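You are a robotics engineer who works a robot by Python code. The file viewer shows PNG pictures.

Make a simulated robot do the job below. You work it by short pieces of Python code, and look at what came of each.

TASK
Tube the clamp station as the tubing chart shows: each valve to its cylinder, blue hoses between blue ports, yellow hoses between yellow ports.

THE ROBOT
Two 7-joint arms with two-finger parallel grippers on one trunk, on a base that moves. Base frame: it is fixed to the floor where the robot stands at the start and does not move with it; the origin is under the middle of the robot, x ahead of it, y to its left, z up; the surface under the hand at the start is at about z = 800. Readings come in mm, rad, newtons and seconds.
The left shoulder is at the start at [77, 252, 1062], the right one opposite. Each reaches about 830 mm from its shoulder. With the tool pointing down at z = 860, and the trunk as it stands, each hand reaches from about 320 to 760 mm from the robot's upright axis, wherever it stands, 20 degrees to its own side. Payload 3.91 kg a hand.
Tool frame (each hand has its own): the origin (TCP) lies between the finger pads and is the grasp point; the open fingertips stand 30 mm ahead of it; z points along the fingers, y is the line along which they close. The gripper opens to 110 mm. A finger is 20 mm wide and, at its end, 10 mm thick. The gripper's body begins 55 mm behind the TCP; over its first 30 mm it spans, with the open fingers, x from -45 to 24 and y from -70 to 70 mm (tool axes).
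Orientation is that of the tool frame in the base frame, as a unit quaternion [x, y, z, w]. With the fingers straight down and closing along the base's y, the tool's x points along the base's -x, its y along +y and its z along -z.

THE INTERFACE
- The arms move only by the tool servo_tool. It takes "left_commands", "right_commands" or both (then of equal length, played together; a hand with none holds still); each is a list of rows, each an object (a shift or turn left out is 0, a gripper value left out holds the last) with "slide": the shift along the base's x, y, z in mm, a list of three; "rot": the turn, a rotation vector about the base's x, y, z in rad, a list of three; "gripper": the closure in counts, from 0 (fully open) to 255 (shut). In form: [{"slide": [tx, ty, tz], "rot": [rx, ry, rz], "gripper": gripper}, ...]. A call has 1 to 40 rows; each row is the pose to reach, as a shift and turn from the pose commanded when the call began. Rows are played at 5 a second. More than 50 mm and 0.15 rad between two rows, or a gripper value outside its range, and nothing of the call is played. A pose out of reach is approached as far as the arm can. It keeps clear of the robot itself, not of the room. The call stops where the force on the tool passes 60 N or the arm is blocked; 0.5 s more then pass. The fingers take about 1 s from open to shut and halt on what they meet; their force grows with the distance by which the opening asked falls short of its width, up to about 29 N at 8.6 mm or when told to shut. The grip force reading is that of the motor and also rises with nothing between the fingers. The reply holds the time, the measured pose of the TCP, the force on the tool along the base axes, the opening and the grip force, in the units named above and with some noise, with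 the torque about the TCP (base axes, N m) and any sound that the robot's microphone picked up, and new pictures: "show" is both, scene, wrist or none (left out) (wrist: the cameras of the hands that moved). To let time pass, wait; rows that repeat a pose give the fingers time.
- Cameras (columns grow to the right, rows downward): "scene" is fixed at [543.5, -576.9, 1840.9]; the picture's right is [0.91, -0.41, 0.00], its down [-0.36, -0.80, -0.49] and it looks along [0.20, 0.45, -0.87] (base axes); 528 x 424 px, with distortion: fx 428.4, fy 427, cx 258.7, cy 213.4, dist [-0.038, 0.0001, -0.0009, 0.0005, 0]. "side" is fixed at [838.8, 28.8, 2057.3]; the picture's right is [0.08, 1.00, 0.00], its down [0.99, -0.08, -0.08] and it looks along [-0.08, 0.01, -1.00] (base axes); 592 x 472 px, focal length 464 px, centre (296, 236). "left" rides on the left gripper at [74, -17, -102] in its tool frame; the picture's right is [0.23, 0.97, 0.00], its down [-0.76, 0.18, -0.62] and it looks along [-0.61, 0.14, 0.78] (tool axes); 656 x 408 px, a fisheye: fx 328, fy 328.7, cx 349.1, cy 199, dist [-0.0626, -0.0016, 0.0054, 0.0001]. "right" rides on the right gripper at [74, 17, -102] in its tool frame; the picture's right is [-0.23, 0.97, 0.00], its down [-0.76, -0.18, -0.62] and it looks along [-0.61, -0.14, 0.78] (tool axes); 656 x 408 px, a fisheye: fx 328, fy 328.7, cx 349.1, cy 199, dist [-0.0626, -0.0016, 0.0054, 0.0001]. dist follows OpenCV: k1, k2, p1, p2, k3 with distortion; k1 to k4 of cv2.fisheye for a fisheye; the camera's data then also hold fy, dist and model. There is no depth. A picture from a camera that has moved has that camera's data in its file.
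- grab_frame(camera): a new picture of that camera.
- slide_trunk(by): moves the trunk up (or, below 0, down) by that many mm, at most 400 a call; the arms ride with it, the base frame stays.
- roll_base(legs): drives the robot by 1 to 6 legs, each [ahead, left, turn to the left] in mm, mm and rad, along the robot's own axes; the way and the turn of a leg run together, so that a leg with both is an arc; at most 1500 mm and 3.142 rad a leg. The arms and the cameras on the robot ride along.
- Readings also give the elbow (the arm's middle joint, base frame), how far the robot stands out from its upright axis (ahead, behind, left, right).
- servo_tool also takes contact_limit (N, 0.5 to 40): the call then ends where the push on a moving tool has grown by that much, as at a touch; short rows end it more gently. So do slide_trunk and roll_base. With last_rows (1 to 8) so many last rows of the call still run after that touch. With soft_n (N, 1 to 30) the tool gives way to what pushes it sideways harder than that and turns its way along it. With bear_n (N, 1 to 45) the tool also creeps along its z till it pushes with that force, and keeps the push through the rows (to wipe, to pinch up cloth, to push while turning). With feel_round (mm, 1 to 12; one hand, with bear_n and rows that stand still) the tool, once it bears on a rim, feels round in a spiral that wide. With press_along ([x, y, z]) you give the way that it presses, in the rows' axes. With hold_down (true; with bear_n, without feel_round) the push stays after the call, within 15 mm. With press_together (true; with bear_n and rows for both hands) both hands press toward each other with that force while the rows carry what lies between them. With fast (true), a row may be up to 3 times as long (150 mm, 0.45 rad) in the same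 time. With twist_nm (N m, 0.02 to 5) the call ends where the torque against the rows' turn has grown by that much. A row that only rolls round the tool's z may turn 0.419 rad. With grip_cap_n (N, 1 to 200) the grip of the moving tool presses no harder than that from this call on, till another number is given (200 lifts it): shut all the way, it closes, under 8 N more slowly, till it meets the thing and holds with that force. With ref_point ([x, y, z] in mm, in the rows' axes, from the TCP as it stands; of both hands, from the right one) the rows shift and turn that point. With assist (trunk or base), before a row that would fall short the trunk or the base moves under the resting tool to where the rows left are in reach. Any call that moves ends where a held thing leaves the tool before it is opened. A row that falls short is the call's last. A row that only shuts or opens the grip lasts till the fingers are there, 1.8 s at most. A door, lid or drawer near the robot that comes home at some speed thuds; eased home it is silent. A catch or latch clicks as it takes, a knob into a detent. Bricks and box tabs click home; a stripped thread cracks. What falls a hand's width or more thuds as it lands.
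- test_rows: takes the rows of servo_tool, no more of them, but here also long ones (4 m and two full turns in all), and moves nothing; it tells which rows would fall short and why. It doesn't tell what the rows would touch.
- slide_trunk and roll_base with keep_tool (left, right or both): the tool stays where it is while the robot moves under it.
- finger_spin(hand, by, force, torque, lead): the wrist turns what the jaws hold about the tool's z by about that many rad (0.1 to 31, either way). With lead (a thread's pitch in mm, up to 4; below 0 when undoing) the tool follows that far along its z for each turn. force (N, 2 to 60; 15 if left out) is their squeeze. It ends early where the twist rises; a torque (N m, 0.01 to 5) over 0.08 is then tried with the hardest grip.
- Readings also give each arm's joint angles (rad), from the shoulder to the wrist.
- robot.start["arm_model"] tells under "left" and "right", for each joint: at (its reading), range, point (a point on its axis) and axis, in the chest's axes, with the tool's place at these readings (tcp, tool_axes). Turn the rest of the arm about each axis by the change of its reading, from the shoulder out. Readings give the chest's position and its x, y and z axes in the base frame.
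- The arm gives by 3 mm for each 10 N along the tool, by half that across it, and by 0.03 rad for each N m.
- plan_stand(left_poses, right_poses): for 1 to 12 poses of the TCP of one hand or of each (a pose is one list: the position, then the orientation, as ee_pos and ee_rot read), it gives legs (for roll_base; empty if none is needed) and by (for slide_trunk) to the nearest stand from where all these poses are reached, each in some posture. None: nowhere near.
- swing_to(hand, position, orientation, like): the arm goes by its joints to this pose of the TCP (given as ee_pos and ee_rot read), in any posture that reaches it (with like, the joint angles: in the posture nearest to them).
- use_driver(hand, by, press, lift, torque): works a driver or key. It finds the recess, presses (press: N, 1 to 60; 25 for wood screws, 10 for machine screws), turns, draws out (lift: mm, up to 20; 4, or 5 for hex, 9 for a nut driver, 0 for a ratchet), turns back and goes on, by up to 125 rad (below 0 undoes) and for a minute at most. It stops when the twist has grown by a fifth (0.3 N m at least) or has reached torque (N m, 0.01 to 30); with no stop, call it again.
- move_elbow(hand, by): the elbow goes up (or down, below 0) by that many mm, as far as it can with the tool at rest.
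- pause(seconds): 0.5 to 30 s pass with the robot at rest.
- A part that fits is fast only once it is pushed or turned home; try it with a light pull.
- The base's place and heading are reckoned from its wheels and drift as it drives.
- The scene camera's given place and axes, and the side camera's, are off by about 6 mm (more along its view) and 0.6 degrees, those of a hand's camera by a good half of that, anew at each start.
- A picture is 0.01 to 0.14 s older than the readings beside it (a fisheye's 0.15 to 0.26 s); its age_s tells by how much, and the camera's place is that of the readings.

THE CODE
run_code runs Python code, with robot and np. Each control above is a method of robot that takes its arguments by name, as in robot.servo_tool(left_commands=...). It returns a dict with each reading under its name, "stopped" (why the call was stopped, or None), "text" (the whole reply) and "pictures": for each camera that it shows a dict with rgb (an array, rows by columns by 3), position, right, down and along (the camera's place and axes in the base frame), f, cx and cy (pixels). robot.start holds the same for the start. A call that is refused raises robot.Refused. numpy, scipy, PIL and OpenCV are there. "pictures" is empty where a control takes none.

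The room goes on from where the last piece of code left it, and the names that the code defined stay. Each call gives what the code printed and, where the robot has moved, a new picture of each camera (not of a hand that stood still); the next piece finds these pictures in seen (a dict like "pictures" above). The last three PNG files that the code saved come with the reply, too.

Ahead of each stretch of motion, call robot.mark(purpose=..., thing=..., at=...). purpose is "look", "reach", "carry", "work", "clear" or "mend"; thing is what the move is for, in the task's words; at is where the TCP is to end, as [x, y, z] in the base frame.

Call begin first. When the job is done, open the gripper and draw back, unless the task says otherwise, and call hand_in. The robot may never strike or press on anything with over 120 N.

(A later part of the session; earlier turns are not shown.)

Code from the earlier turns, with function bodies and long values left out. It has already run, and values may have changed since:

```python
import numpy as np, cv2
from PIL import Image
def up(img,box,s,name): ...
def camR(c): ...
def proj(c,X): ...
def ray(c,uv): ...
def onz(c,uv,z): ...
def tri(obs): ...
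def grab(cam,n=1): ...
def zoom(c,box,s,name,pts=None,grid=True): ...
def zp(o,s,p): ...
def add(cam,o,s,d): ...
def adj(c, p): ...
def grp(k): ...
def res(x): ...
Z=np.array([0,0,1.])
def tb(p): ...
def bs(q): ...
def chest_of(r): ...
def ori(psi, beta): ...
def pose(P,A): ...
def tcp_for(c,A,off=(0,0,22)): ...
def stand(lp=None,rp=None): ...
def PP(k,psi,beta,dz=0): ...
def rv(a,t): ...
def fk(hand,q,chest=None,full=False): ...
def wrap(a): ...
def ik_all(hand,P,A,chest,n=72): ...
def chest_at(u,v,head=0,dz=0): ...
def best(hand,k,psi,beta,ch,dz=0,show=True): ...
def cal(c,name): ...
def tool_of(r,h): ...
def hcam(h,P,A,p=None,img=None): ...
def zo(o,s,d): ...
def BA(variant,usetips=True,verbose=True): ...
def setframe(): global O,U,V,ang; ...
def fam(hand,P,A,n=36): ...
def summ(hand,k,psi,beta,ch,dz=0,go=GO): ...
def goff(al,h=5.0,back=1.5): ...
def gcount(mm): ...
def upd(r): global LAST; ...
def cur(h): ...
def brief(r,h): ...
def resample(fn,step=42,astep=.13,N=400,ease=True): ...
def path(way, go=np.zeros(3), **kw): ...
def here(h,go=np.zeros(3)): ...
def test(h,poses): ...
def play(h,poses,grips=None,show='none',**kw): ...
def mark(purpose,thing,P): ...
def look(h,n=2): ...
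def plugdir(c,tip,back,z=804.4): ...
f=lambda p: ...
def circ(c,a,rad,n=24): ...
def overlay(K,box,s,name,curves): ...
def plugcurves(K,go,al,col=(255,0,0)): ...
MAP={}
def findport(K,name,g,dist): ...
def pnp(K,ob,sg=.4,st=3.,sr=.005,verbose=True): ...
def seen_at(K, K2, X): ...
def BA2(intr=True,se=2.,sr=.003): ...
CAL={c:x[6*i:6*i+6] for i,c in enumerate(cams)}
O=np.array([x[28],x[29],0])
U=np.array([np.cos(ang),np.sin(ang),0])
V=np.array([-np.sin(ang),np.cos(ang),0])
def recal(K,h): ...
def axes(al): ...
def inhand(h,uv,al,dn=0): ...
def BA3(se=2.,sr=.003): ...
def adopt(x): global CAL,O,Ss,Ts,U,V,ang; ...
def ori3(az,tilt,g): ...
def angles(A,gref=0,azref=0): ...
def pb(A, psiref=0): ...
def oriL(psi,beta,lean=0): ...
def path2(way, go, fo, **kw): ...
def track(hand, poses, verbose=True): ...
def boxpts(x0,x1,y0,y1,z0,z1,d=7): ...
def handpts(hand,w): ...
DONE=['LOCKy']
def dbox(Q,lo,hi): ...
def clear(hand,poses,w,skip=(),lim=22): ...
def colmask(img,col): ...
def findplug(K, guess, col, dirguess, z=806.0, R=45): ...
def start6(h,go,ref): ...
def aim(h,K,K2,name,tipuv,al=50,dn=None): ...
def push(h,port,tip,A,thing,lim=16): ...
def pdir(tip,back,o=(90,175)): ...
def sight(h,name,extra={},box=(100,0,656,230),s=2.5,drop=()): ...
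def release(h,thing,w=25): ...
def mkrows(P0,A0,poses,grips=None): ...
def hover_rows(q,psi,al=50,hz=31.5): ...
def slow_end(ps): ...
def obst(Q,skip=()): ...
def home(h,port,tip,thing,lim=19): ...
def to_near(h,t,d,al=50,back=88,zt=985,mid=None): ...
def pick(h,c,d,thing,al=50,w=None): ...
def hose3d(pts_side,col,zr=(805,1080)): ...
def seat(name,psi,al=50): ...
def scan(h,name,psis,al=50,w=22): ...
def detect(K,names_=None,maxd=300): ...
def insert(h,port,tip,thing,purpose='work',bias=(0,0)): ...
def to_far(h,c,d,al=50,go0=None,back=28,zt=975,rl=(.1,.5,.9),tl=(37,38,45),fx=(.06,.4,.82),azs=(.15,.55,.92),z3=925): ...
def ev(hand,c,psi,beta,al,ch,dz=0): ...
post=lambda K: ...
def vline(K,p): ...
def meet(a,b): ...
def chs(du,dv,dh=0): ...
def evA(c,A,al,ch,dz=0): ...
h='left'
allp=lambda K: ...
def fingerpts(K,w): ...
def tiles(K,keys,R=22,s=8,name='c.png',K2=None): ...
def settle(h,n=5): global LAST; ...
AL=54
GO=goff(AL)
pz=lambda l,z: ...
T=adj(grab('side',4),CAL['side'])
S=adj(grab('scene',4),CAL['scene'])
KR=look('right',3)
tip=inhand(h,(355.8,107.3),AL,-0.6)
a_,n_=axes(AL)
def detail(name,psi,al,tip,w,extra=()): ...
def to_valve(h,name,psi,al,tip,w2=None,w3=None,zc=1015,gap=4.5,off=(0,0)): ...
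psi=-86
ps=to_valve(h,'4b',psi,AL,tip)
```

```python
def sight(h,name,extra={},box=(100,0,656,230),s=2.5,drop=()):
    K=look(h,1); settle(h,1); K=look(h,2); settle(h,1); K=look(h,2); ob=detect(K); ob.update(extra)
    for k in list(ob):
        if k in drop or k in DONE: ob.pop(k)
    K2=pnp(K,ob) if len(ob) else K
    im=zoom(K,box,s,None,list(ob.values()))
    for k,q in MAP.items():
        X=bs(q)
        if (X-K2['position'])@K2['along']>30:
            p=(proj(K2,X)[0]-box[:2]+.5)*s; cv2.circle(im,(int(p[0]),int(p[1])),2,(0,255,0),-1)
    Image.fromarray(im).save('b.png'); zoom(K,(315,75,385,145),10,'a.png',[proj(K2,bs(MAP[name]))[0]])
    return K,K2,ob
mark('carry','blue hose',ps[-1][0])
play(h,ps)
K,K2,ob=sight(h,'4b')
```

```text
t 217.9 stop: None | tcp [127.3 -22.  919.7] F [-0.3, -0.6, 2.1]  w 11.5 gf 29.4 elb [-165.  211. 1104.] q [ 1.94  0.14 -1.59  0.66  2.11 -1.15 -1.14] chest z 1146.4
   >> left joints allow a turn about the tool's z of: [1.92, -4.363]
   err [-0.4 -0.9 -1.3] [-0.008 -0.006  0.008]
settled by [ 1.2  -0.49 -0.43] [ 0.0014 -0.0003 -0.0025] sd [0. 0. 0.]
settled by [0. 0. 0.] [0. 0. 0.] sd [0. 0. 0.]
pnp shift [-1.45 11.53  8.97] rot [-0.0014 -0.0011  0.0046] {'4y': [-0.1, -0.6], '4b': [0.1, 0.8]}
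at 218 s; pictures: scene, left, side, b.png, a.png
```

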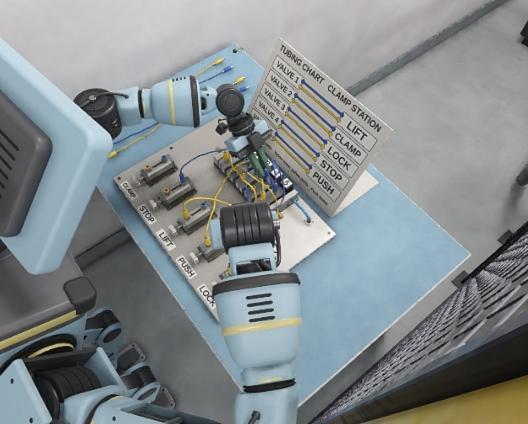

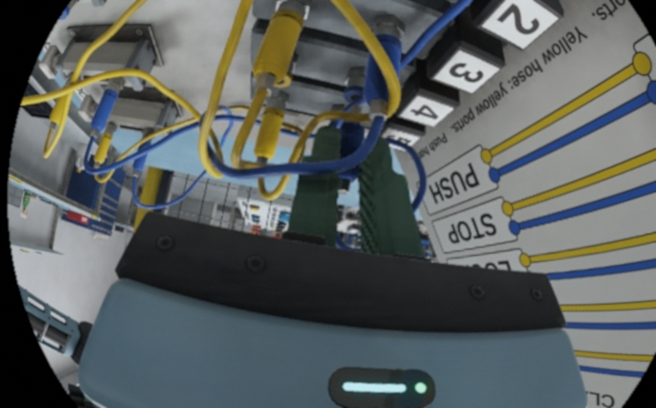

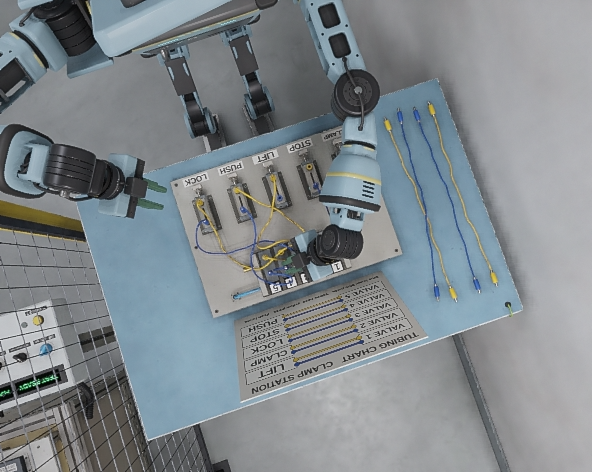

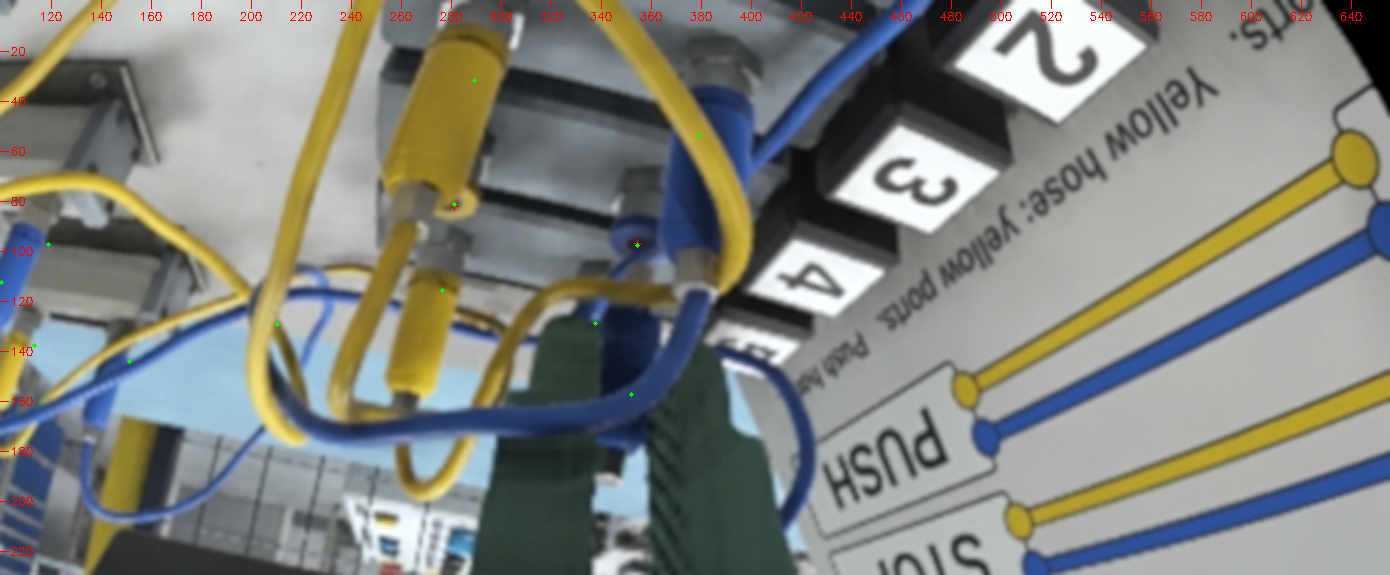

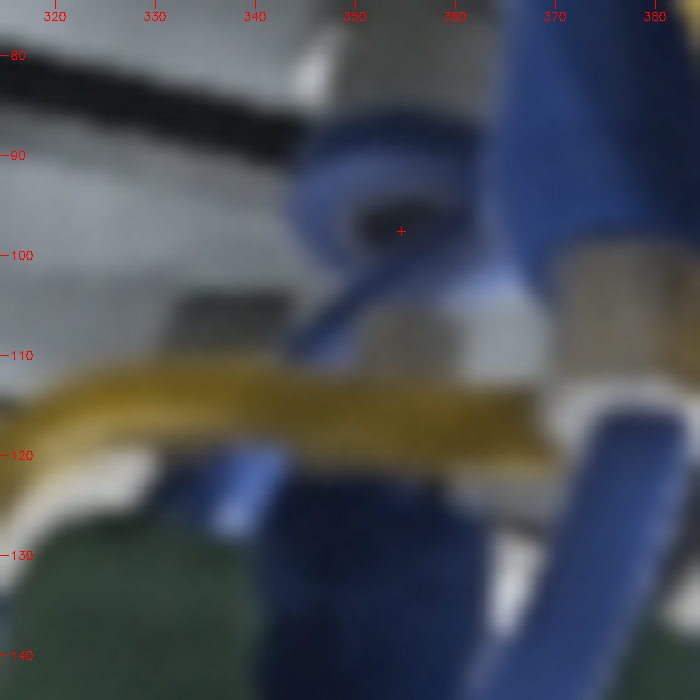

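```python
T=adj(grab('side',4),CAL['side']); S=adj(grab('scene',4),CAL['scene']); settle('right',1); KR=look('right',4)
im1=zoom(T,(245,215,345,305),7,None,[proj(T,bs(MAP[k]))[0] for k in ('4b',)])
im2=zoom(S,(210,125,310,215),7,None,[proj(S,bs(MAP[k]))[0] for k in ('4b',)])
Image.fromarray(np.hstack([im1,im2])).save('a.png')
zoom(KR,(270,85,380,185),10,'b.png',[proj(KR,bs(MAP[k]))[0] for k in ('4b','4y','2y')])
K=look(h,4); Kb=dict(K); Kb['rgb']=np.clip((K['rgb']/255.)**.6*255,0,255).astype(np.uint8)
zoom(Kb,(230,0,450,200),5.5,'c.png',[proj(K,bs(MAP[k]))[0] for k in ('4b','4y','3y','3b','5y','5b')])
```

```text
settled by [-1.54  0.26 -0.91] [0.0013 0.0013 0.0024] sd [0. 0. 0.]
at 218 s; pictures: a.png, b.png, c.png
```

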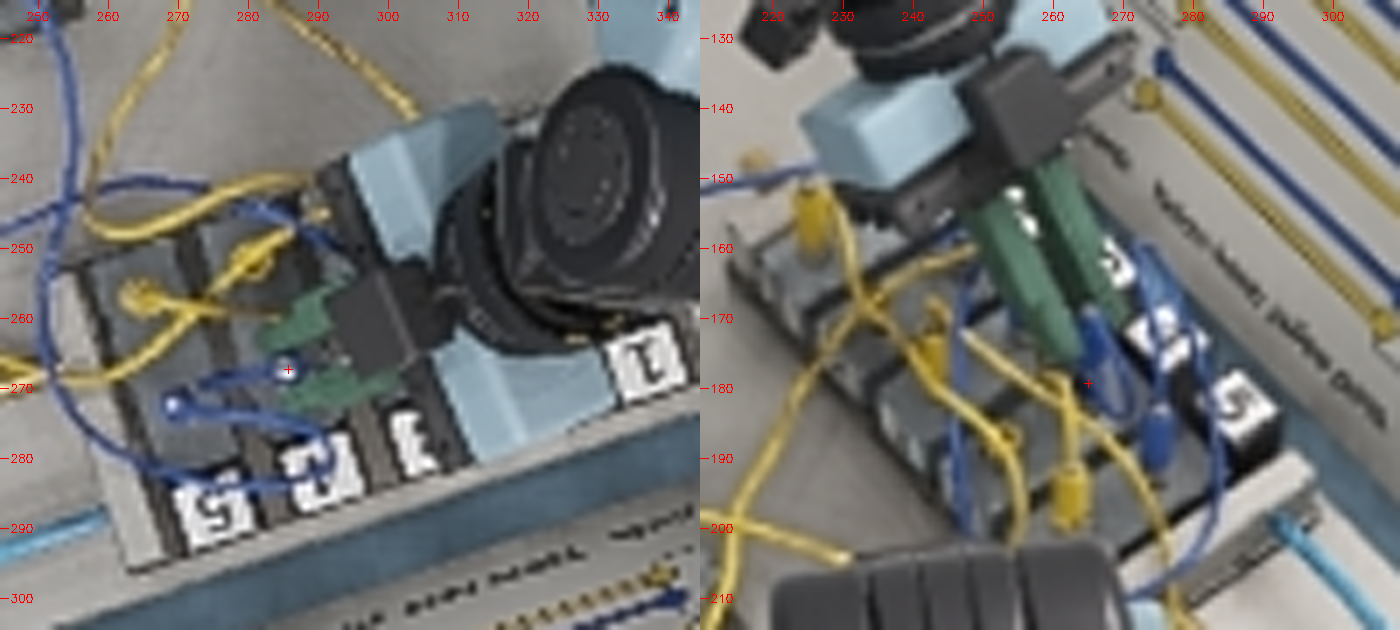

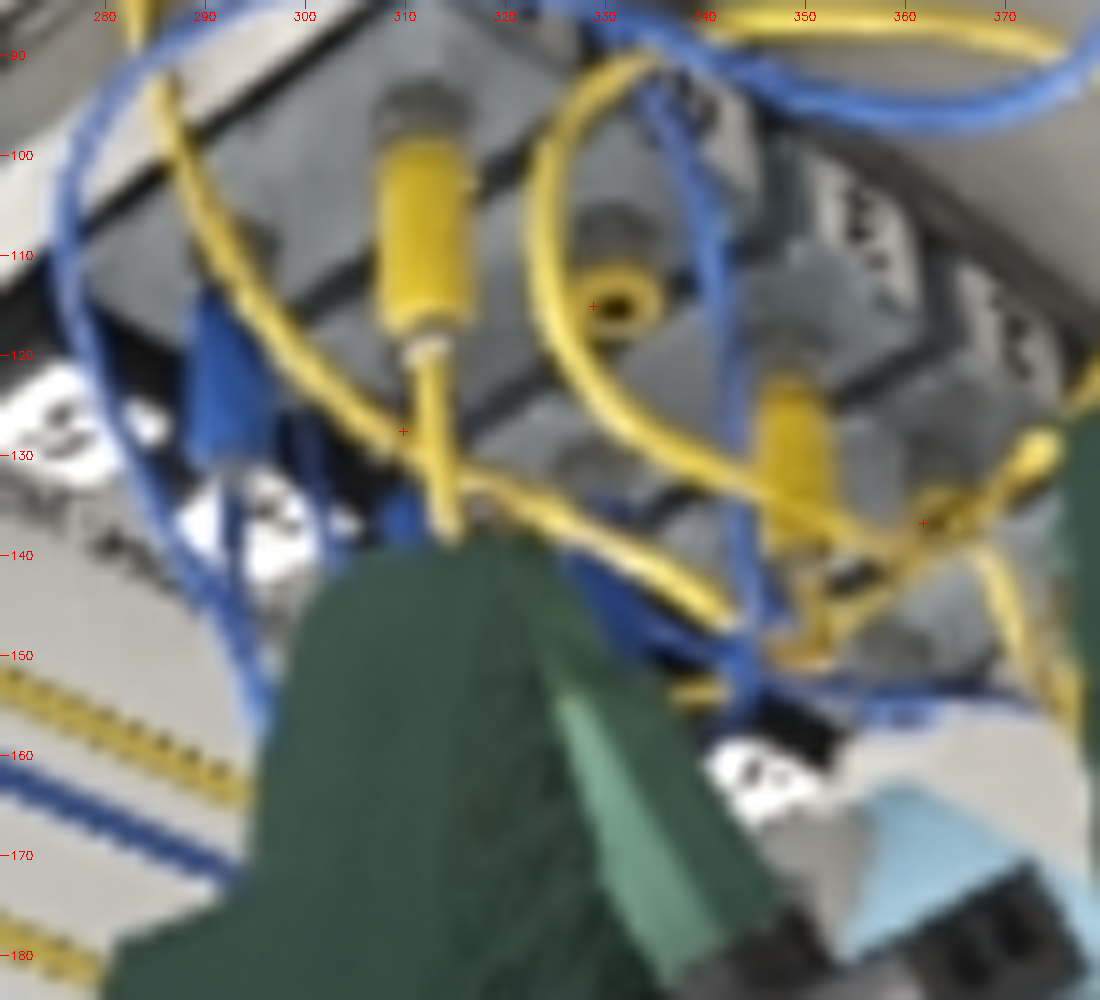

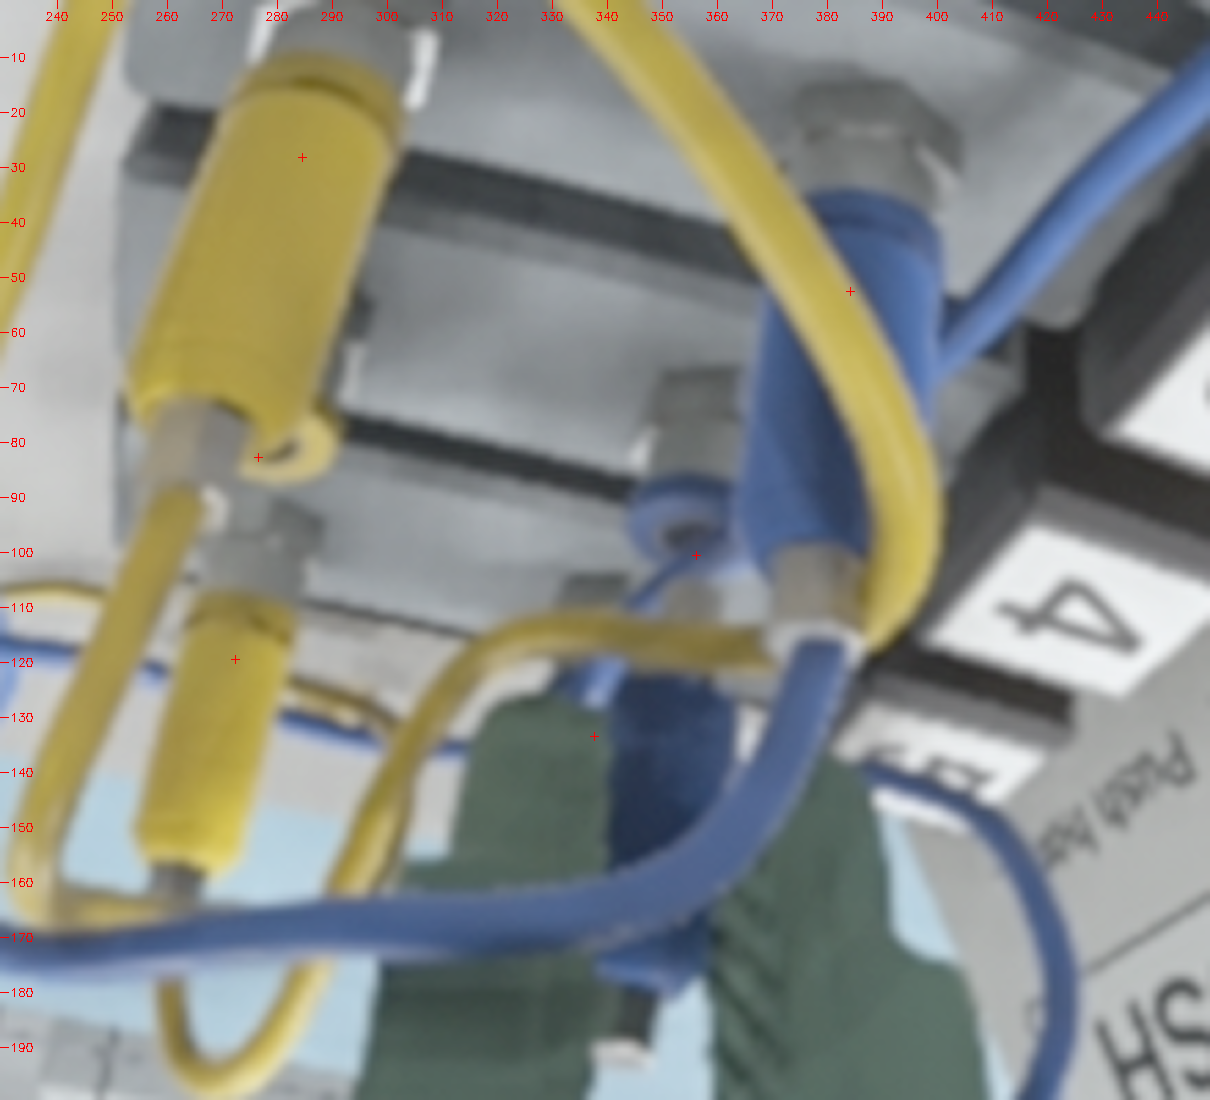

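```python
def ring(q,r,dz=0,n=48):
    a=np.arange(n)*2*np.pi/n; return np.array([bs(np.array(q)+[r*np.cos(x),r*np.sin(x),dz]) for x in a])
def rings(K,Kp,keys,box,s,name,gam=.6):
    Kb=dict(K); Kb['rgb']=np.clip((K['rgb']/255.)**gam*255,0,255).astype(np.uint8)
    im=zoom(Kb,box,s,None)
    for k in keys:
        for r_,dz in ((6.5,0),(6.5,-3))+(((6.2,27),) if k in DONE else ((3.2,0),)):
            for p in proj(Kp,ring(MAP[k],r_,dz,28)):
                cv2.circle(im,(int((p[0]-box[0]+.5)*s),int((p[1]-box[1]+.5)*s)),1,(255,0,0),-1)
    Image.fromarray(im).save(name)
ob={'4b':(356.4,97.0),'4y':(279.3,80.0),'3y':(286,24.3),'3b':(386,49),'5y':(273.3,116.5)}
K2=pnp(K,ob,sg=.8,st=2.); port,tip=aim(h,K,K2,'4b',(355.6,107.3),AL)
rings(K,K2,['4b','4y','3y','3b','5y'],(240,0,420,170),7,'a.png')
```

```text
pnp shift [-0.3  -0.66  1.44] rot [-0.0013 -0.0003  0.0002] {'4b': [1.0, 0.4], '4y': [-1.4, -0.6], '3y': [0.3, 0.2], '3b': [-0.4, -0.0], '5y': [0.1, 0.1]}
tip in tool [12.59  0.53 52.78] tip - port [ 0.38 -2.72  4.56]
at 218 s; pictures: a.png
```

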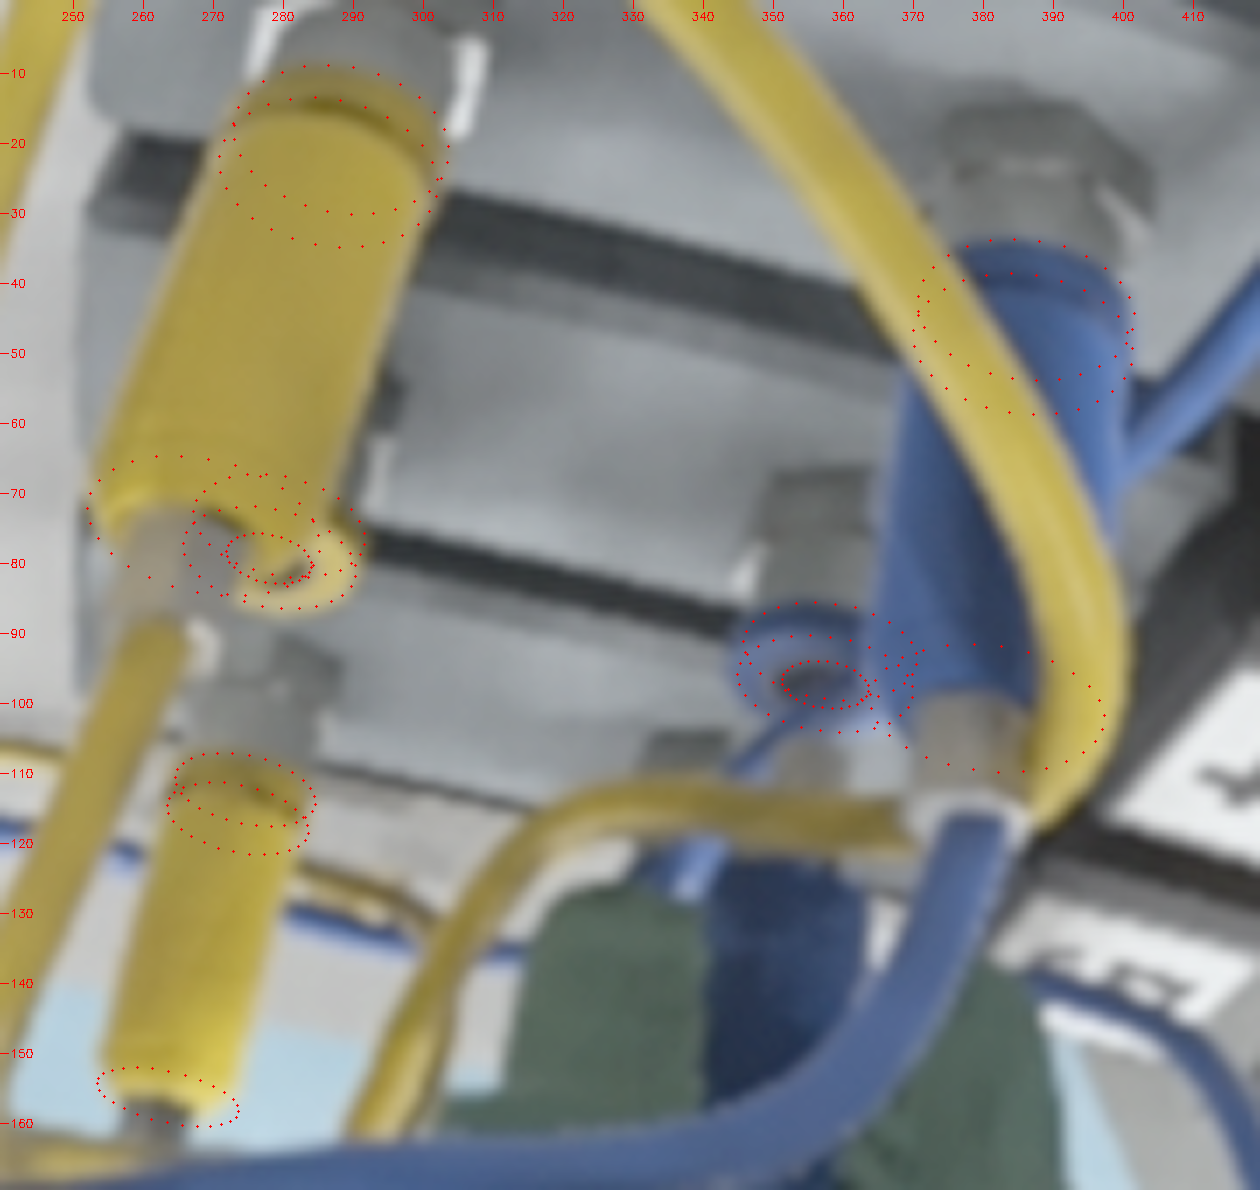

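```python
for p in ((343,113),(347,107.5),(355,102),(362,99.5),(400,65),(420,40)):
    print(p,[(tb(onz(K2,p,866.4+z)[0])-MAP['4b']).round(1) for z in (1.75,6)])
A=cur(h)[1]
tp=lambda du,dv,dz:(tcp_for(port+U*du+V*dv+Z*dz,A,tip),A)
ps=[tp(-2,0,5.5),tp(-5,3,5),tp(-6.5,4.5,3.5),tp(-6.5,4.5,1.5)]
mark('mend','blue hose',ps[-1][0])
play(h,ps,contact_limit=5)
K=look(h,1); settle(h,1); K=look(h,3); print('tip - port',(tb(here(h,tip)[0])-tb(port)).round(2))
Kb=dict(K); Kb['rgb']=np.clip((K['rgb']/255.)**.6*255,0,255).astype(np.uint8); zoom(Kb,(280,20,440,170),7,'a.png',[proj(K,port)[0]])
```

```text
(343, 113) [array([ -3.4, -16.4,   1.7]), array([-4.6, -9.2,  6. ])]
(347, 107.5) [array([-2.8, -9.6,  1.7]), array([-4.1, -2.7,  6. ])]
(355, 102) [array([-0.4, -2.3,  1.7]), array([-1.8,  4.3,  6. ])]
(362, 99.5) [array([2.2, 1.8, 1.7]), array([0.7, 8.1, 6. ])]
(400, 65) [array([ 8.7, 36.6,  1.7]), array([ 6.9, 41.4,  6. ])]
(420, 40) [array([ 9.5, 55.4,  1.7]), array([ 7.7, 59.3,  6. ])]
t 219.2 stop: None | tcp [120.3 -14.1 917.8] F [0.7, -0.9, 0.7]  w 11.5 gf 29.2 elb [-164.  234. 1105.] q [ 1.94  0.2  -1.6   0.76  2.1  -1.13 -1.11] chest z 1146.3
   >> left joints allow a turn about the tool's z of: [1.92, -4.363]
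   err [-1.5  1.1  1.6] [-0.001  0.     0.003]
settled by [-0.4   2.16 -0.92] [ 0.0007  0.0009 -0.0012] sd [0. 0. 0.]
tip - port [-7.63  8.1   2.17]
at 219 s; pictures: scene, left, side, a.png
```

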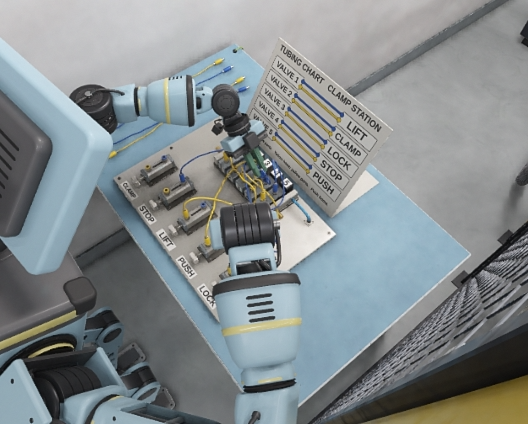

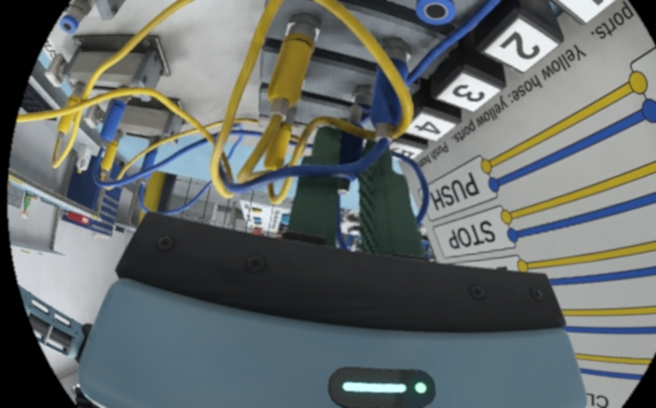

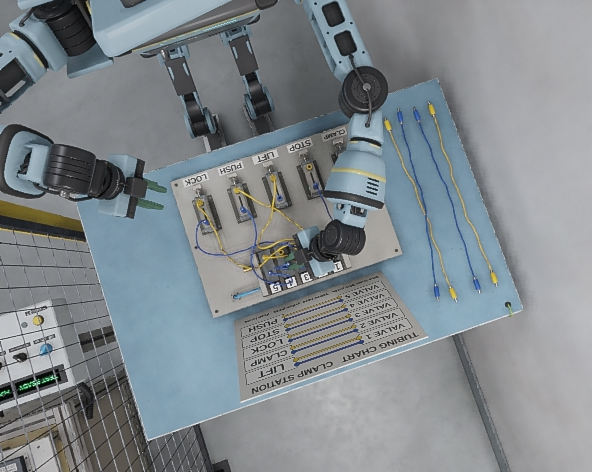

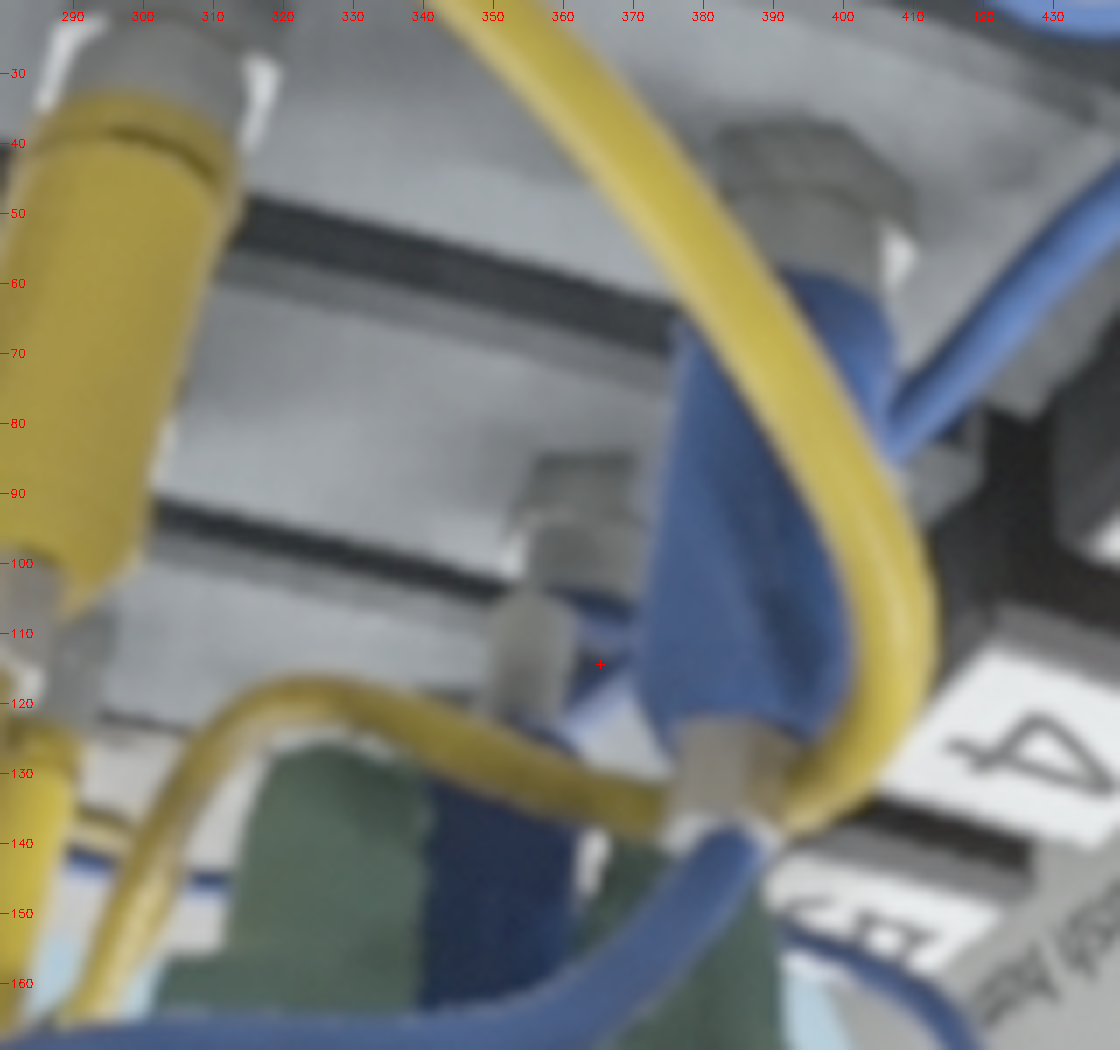

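```python
A=cur(h)[1]
ps=[tp(-7,4,1.2),tp(-5,1.5,.8),tp(-1,1,.8),tp(3,.5,.8),tp(7,0,.8),tp(10.5,0,.8),tp(10.5,0,1.2),tp(6,0,2.5),tp(2,0,3),tp(0,0,3)]
mark('mend','blue hose',ps[-1][0])
play(h,ps,contact_limit=5)
K=look(h,1); settle(h,1); K=look(h,3); print('tip - port',(tb(here(h,tip)[0])-tb(port)).round(2))
Kb=dict(K); Kb['rgb']=np.clip((K['rgb']/255.)**.6*255,0,255).astype(np.uint8); zoom(Kb,(280,20,440,170),7,'a.png',[proj(K,port)[0]])
```

```text
t 221.6 stop: None | tcp [127.8 -20.6 918.7] F [0.1, -0.3, 0.4]  w 11.5 gf 28.6 elb [-165.  214. 1101.] q [ 1.93  0.13 -1.57  0.65  2.09 -1.17 -1.14] chest z 1146.3
   >> left joints allow a turn about the tool's z of: [1.745, -4.363]
   err [-0.  -0.6  1. ] [ 0.004  0.008 -0.003]
settled by [ 0.02 -1.71  0.39] [-0.0011 -0.0041  0.0013] sd [0. 0. 0.]
tip - port [-0.72 -2.06  4.31]
at 222 s; pictures: scene, left, side, a.png
```

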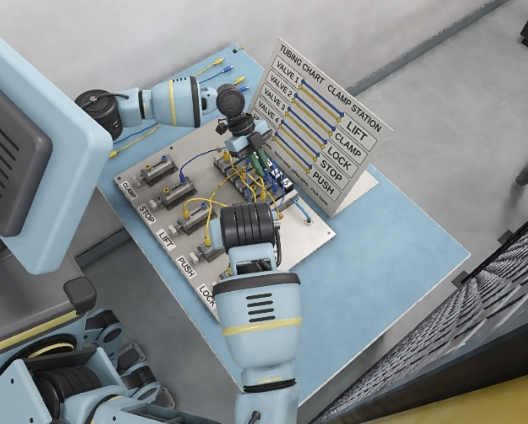

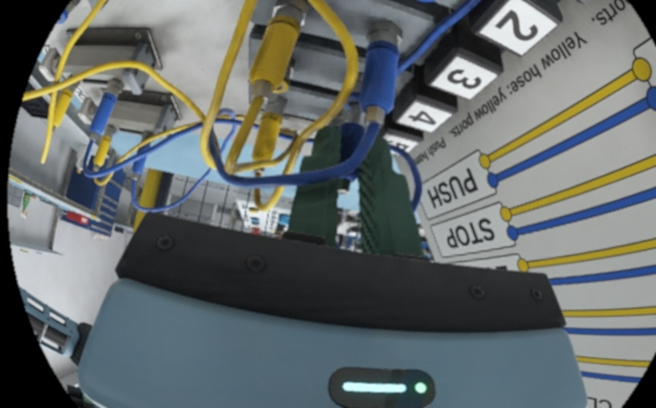

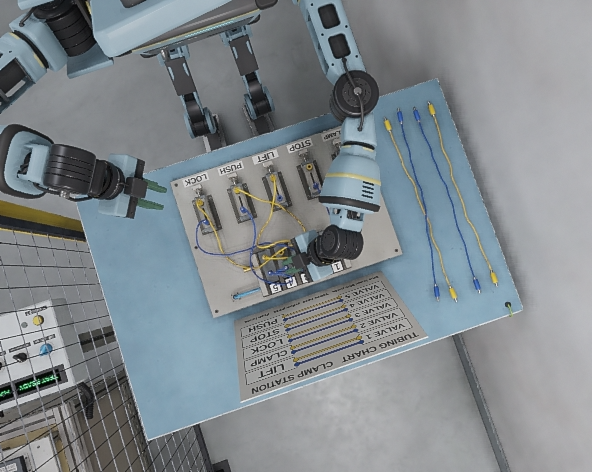

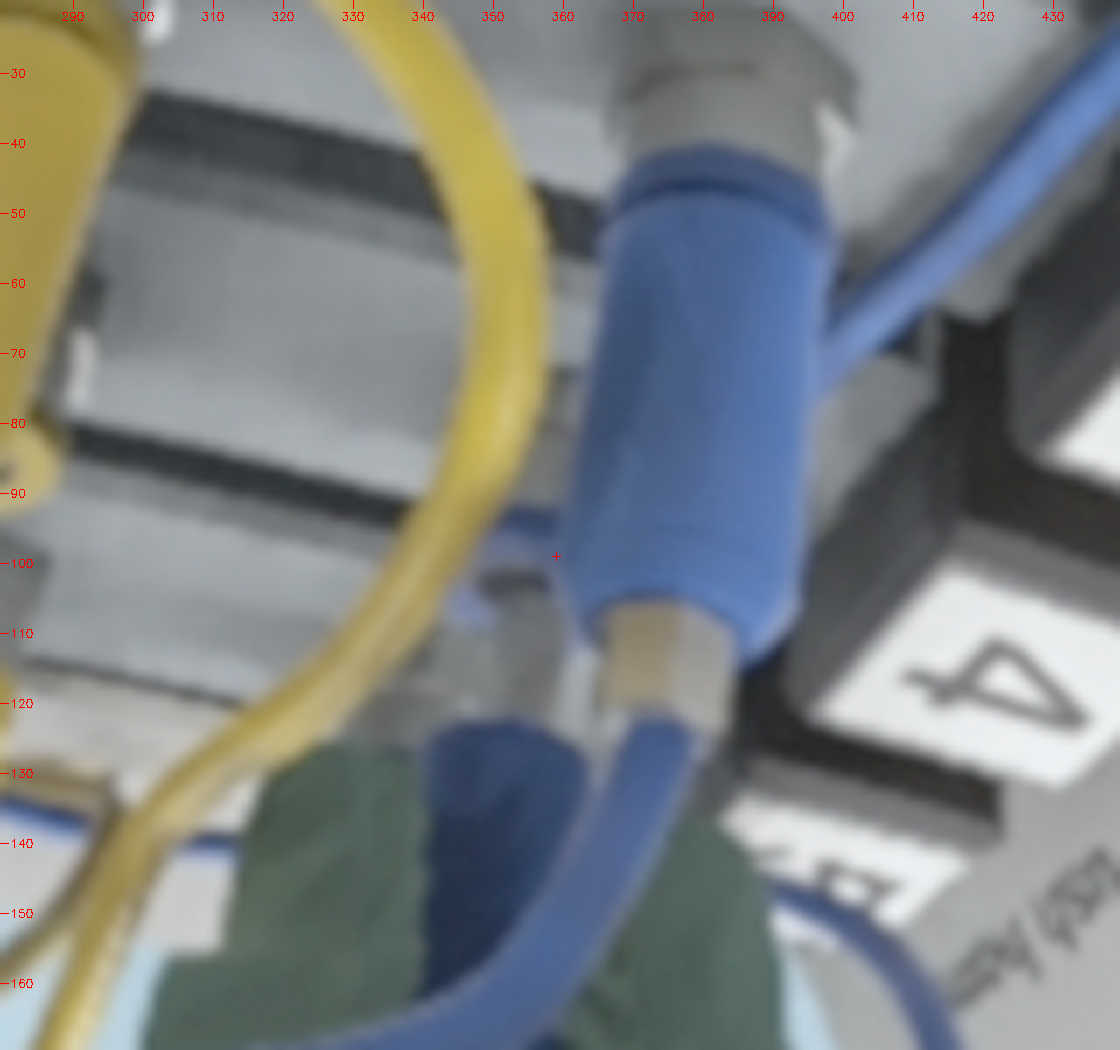

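```python
ob={'4b':(354.0,103.5),'4y':(276.0,86.0),'3b':(380.8,56.0)}
K2=pnp(K,ob,sg=.8,st=3.); port,tip=aim(h,K,K2,'4b',(355.4,107.3),AL)
rings(K,K2,['4b','4y','3y','3b','5y'],(240,0,420,170),7,'a.png')
```

```text
pnp shift [1.4  2.25 0.27] rot [ 0.0011 -0.0005  0.0014] {'4b': [0.0, -0.1], '4y': [-0.3, -0.3], '3b': [0.2, 0.3]}
tip in tool [12.57  0.43 52.76] tip - port [0.81 1.05 2.82]
at 222 s; pictures: a.png
```

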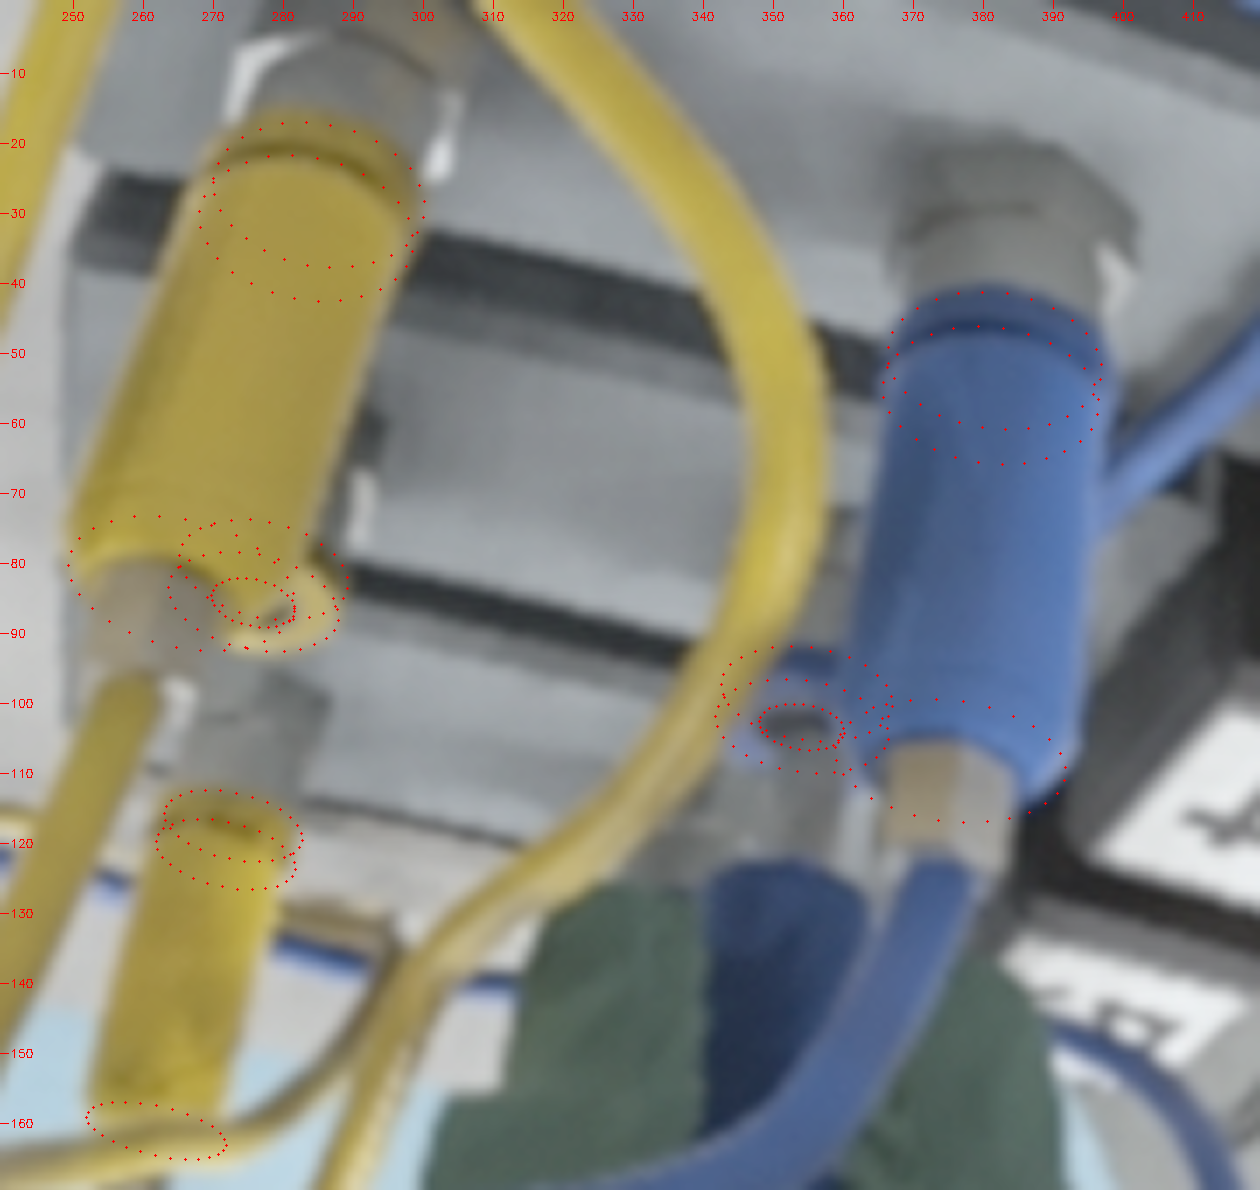

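```python
ob['3y']=proj(K2,bs(MAP['3y']))[0]+[0,-1.1]; ob['5y']=proj(K2,bs(MAP['5y']))[0]+[0,.3]
K2=pnp(K,ob,sg=.5,st=3.); port,tip=aim(h,K,K2,'4b',(355.4,107.3),AL)
snap,K=insert(h,port,tip,'blue hose')
if snap: DONE.append('4b')
Kb=dict(K); Kb['rgb']=np.clip((K['rgb']/255.)**.6*255,0,255).astype(np.uint8); zoom(Kb,(280,20,440,170),7,'a.png')
```

```text
pnp shift [1.67 1.73 0.66] rot [ 0.0049 -0.0009  0.0008] {'4b': [0.1, -0.1], '4y': [-0.4, -0.4], '3b': [0.3, -0.0], '3y': [-0.0, 0.7], '5y': [-0.0, -0.1]}
tip in tool [12.57  0.43 52.76] tip - port [0.83 0.83 2.68]
t 223.4 stop: None | tcp [127.  -22.3 911.7] F [-2.4, 0.5, 4.8]  w 11.5 gf 28.9 elb [-164.  208. 1097.] q [ 1.92  0.13 -1.57  0.63  2.08 -1.16 -1.15] chest z 1146.4
   >> left joints allow a turn about the tool's z of: [1.745, -4.363]
tip - port [ 0.13  1.02 -4.8 ]
t 225.3 stop: stopped in row 7 (left hand): the force on the tool changed by as much as was asked; the commanded pose now lies on the row's line, as far along as the tool got | tcp [127.  -22.  904.3] F [0.5, 0.3, 2.4]  w 11.4 gf 29.3 elb [-163.  212. 1090.] q [ 1.9   0.14 -1.55  0.65  2.06 -1.14 -1.15] chest z 1146.2
   >> left joints allow a turn about the tool's z of: [1.745, -4.363]
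   >> heard: snap
   >> stopped in row 7 (left hand): the force on the tool changed by as much as was asked; the commanded pose now lies on the row's line, as far along as the tool got
tip - port [  0.65   0.76 -11.97]
SNAP True
at 225 s; pictures: scene, left, side, a.png
```

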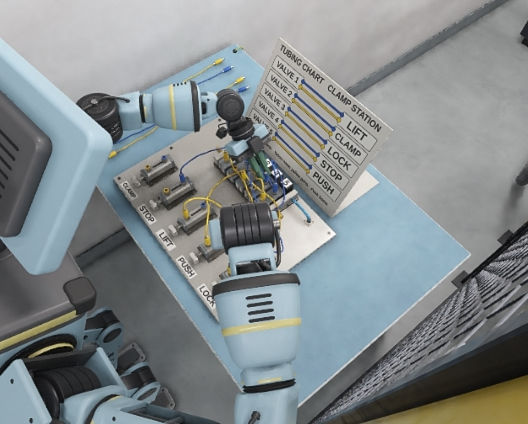

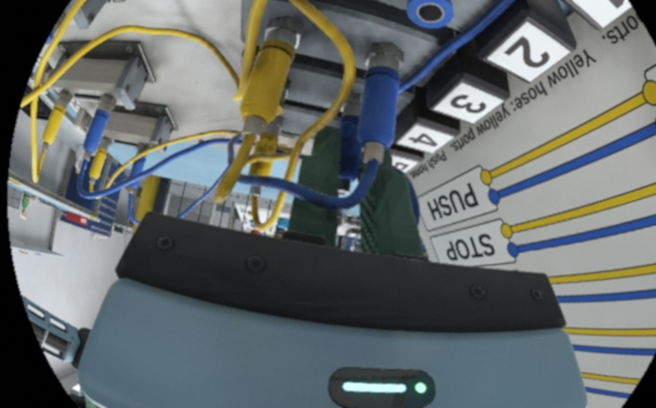

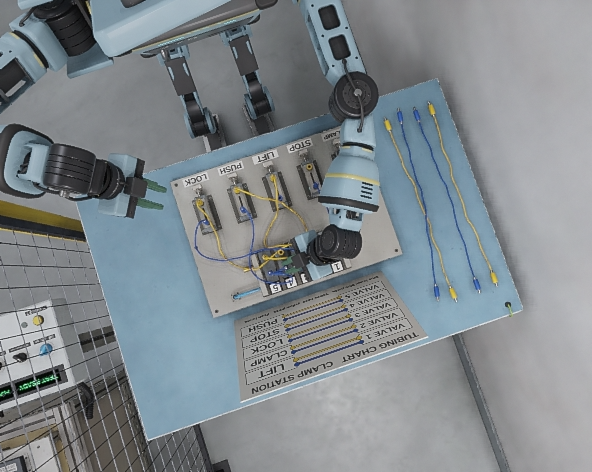

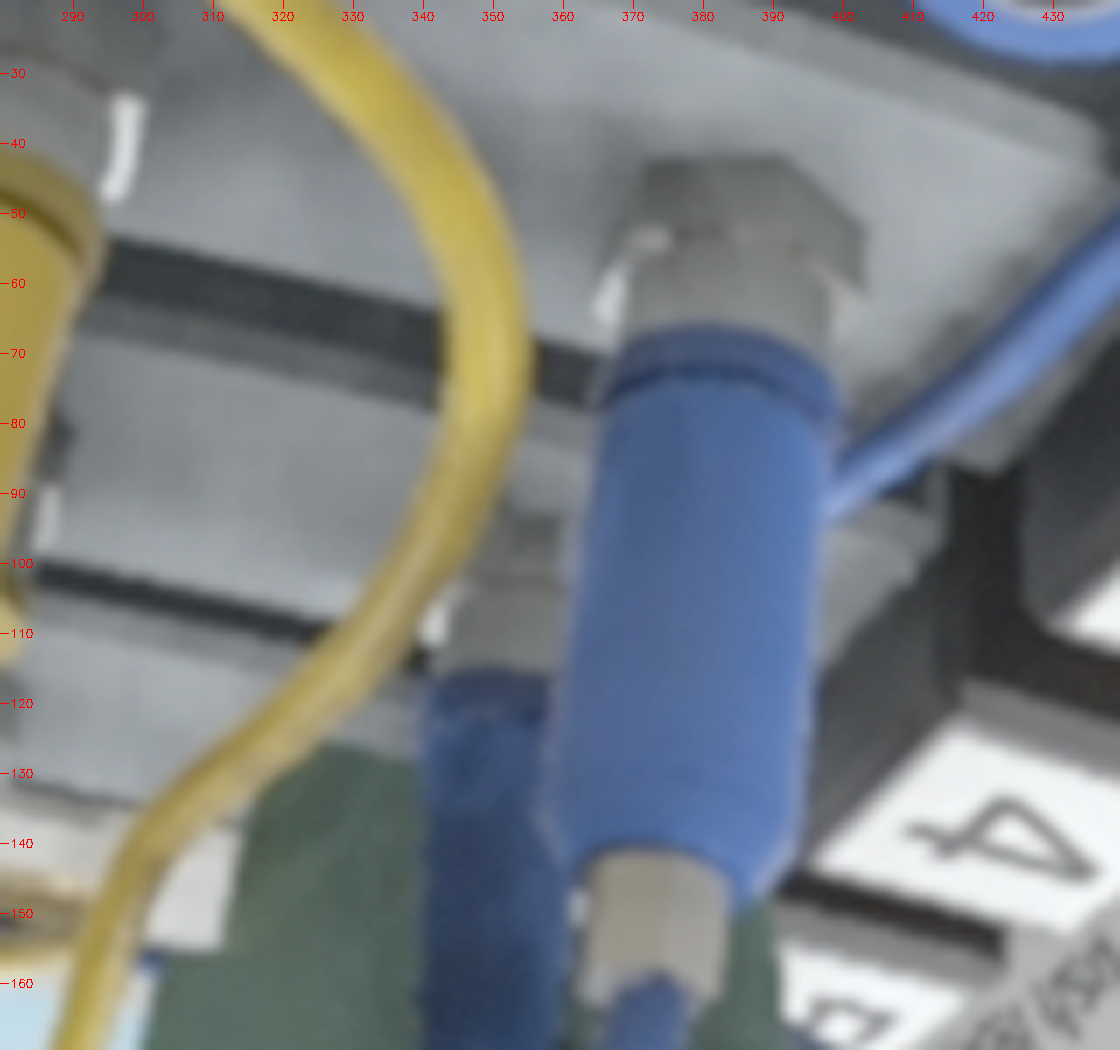

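```python
release(h,'blue hose',20); settle(h,1)
AL=50; GO=goff(AL); t=np.array([-169.5,393.,806]); d=171-180
def to_near(h,t,d,al=50,back=88,zt=1020,z2=950,f1=.27,b1_=24,b2_=-24,ref=-75):
    go=goff(al); s0=start6(h,go,ref); p0,A0=here(h,go); bk=tb(p0-A0[:,2]*back); b1=tb(p0-A0[:,2]*back*.5)
    f=lambda x:bk[:2]+(np.array(t[:2])-bk[:2])*x
    way=[s0,[*b1,*s0[3:]],[*bk,*s0[3:]],[*f(f1),zt,s0[3]*.72+d*.28,b1_,0],[*f(.8),z2,s0[3]*.18+d*.82,b2_,0],[t[0]-2,t[1],834,d,-al,0]]
    return path2(way,go,oriL)
ps=to_near(h,t,d,AL); track(h,ps); clear(h,ps,22,skip=['4b']); ok=test(h,ps)
print([tb(P+A@GO).round(0).tolist() for P,A in ps])
```

```text
settled by [ 1.3   0.18 -0.56] [ 0.0001  0.0009 -0.0039] sd [0. 0. 0.]
0: elb [-165.  223. 1098.] mg 0.57 jump 0.05 q [ 1.9  0.2 -1.5  0.7  2.  -1.2 -1.1]
3: elb [-186.  316. 1124.] mg 0.68 jump 0.23 q [ 2.   0.5 -1.3  1.1  1.8 -1.3 -0.8]
6: elb [-232.  397. 1147.] mg 0.57 jump 0.15 q [ 2.   0.7 -1.3  1.6  1.7 -1.4 -0.3]
9: elb [-261.  429. 1151.] mg 0.34 jump 0.09 q [ 2.1  0.9 -1.4  1.7  1.6 -1.7  0. ]
12: elb [-280.  446. 1165.] mg 0.18 jump 0.17 q [ 2.2  0.9 -1.6  1.7  1.7 -1.8  0.2]
15: elb [-291.  452. 1185.] mg 0.15 jump 0.19 q [ 2.3  1.  -2.   1.7  1.9 -1.9  0.3]
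18: elb [-262.  429. 1168.] mg 0.17 jump 0.11 q [ 2.3  0.8 -2.4  1.4  2.  -1.8  0.2]
19: elb [-258.  426. 1153.] mg 0.18 jump 0.07 q [ 2.2  0.8 -2.4  1.3  2.  -1.8  0.2]
clearance {('fing', 'plugs'): (6.3, 0)}
test 20 every row is in reach
[[128.0, -28.0, 903.0], [126.0, -5.0, 937.0], [122.0, 22.0, 967.0], [104.0, 50.0, 991.0], [81.0, 75.0, 1008.0], [58.0, 98.0, 1018.0], [37.0, 125.0, 1020.0], [17.0, 151.0, 1017.0], [-2.0, 176.0, 1012.0], [-21.0, 200.0, 1005.0], [-38.0, 223.0, 997.0], [-55.0, 245.0, 989.0], [-72.0, 267.0, 979.0], [-89.0, 289.0, 967.0], [-105.0, 310.0, 955.0], [-121.0, 330.0, 938.0], [-137.0, 350.0, 914.0], [-152.0, 369.0, 884.0], [-166.0, 386.0, 850.0], [-172.0, 393.0, 834.0]]
at 226 s; pictures: scene, left, side
```

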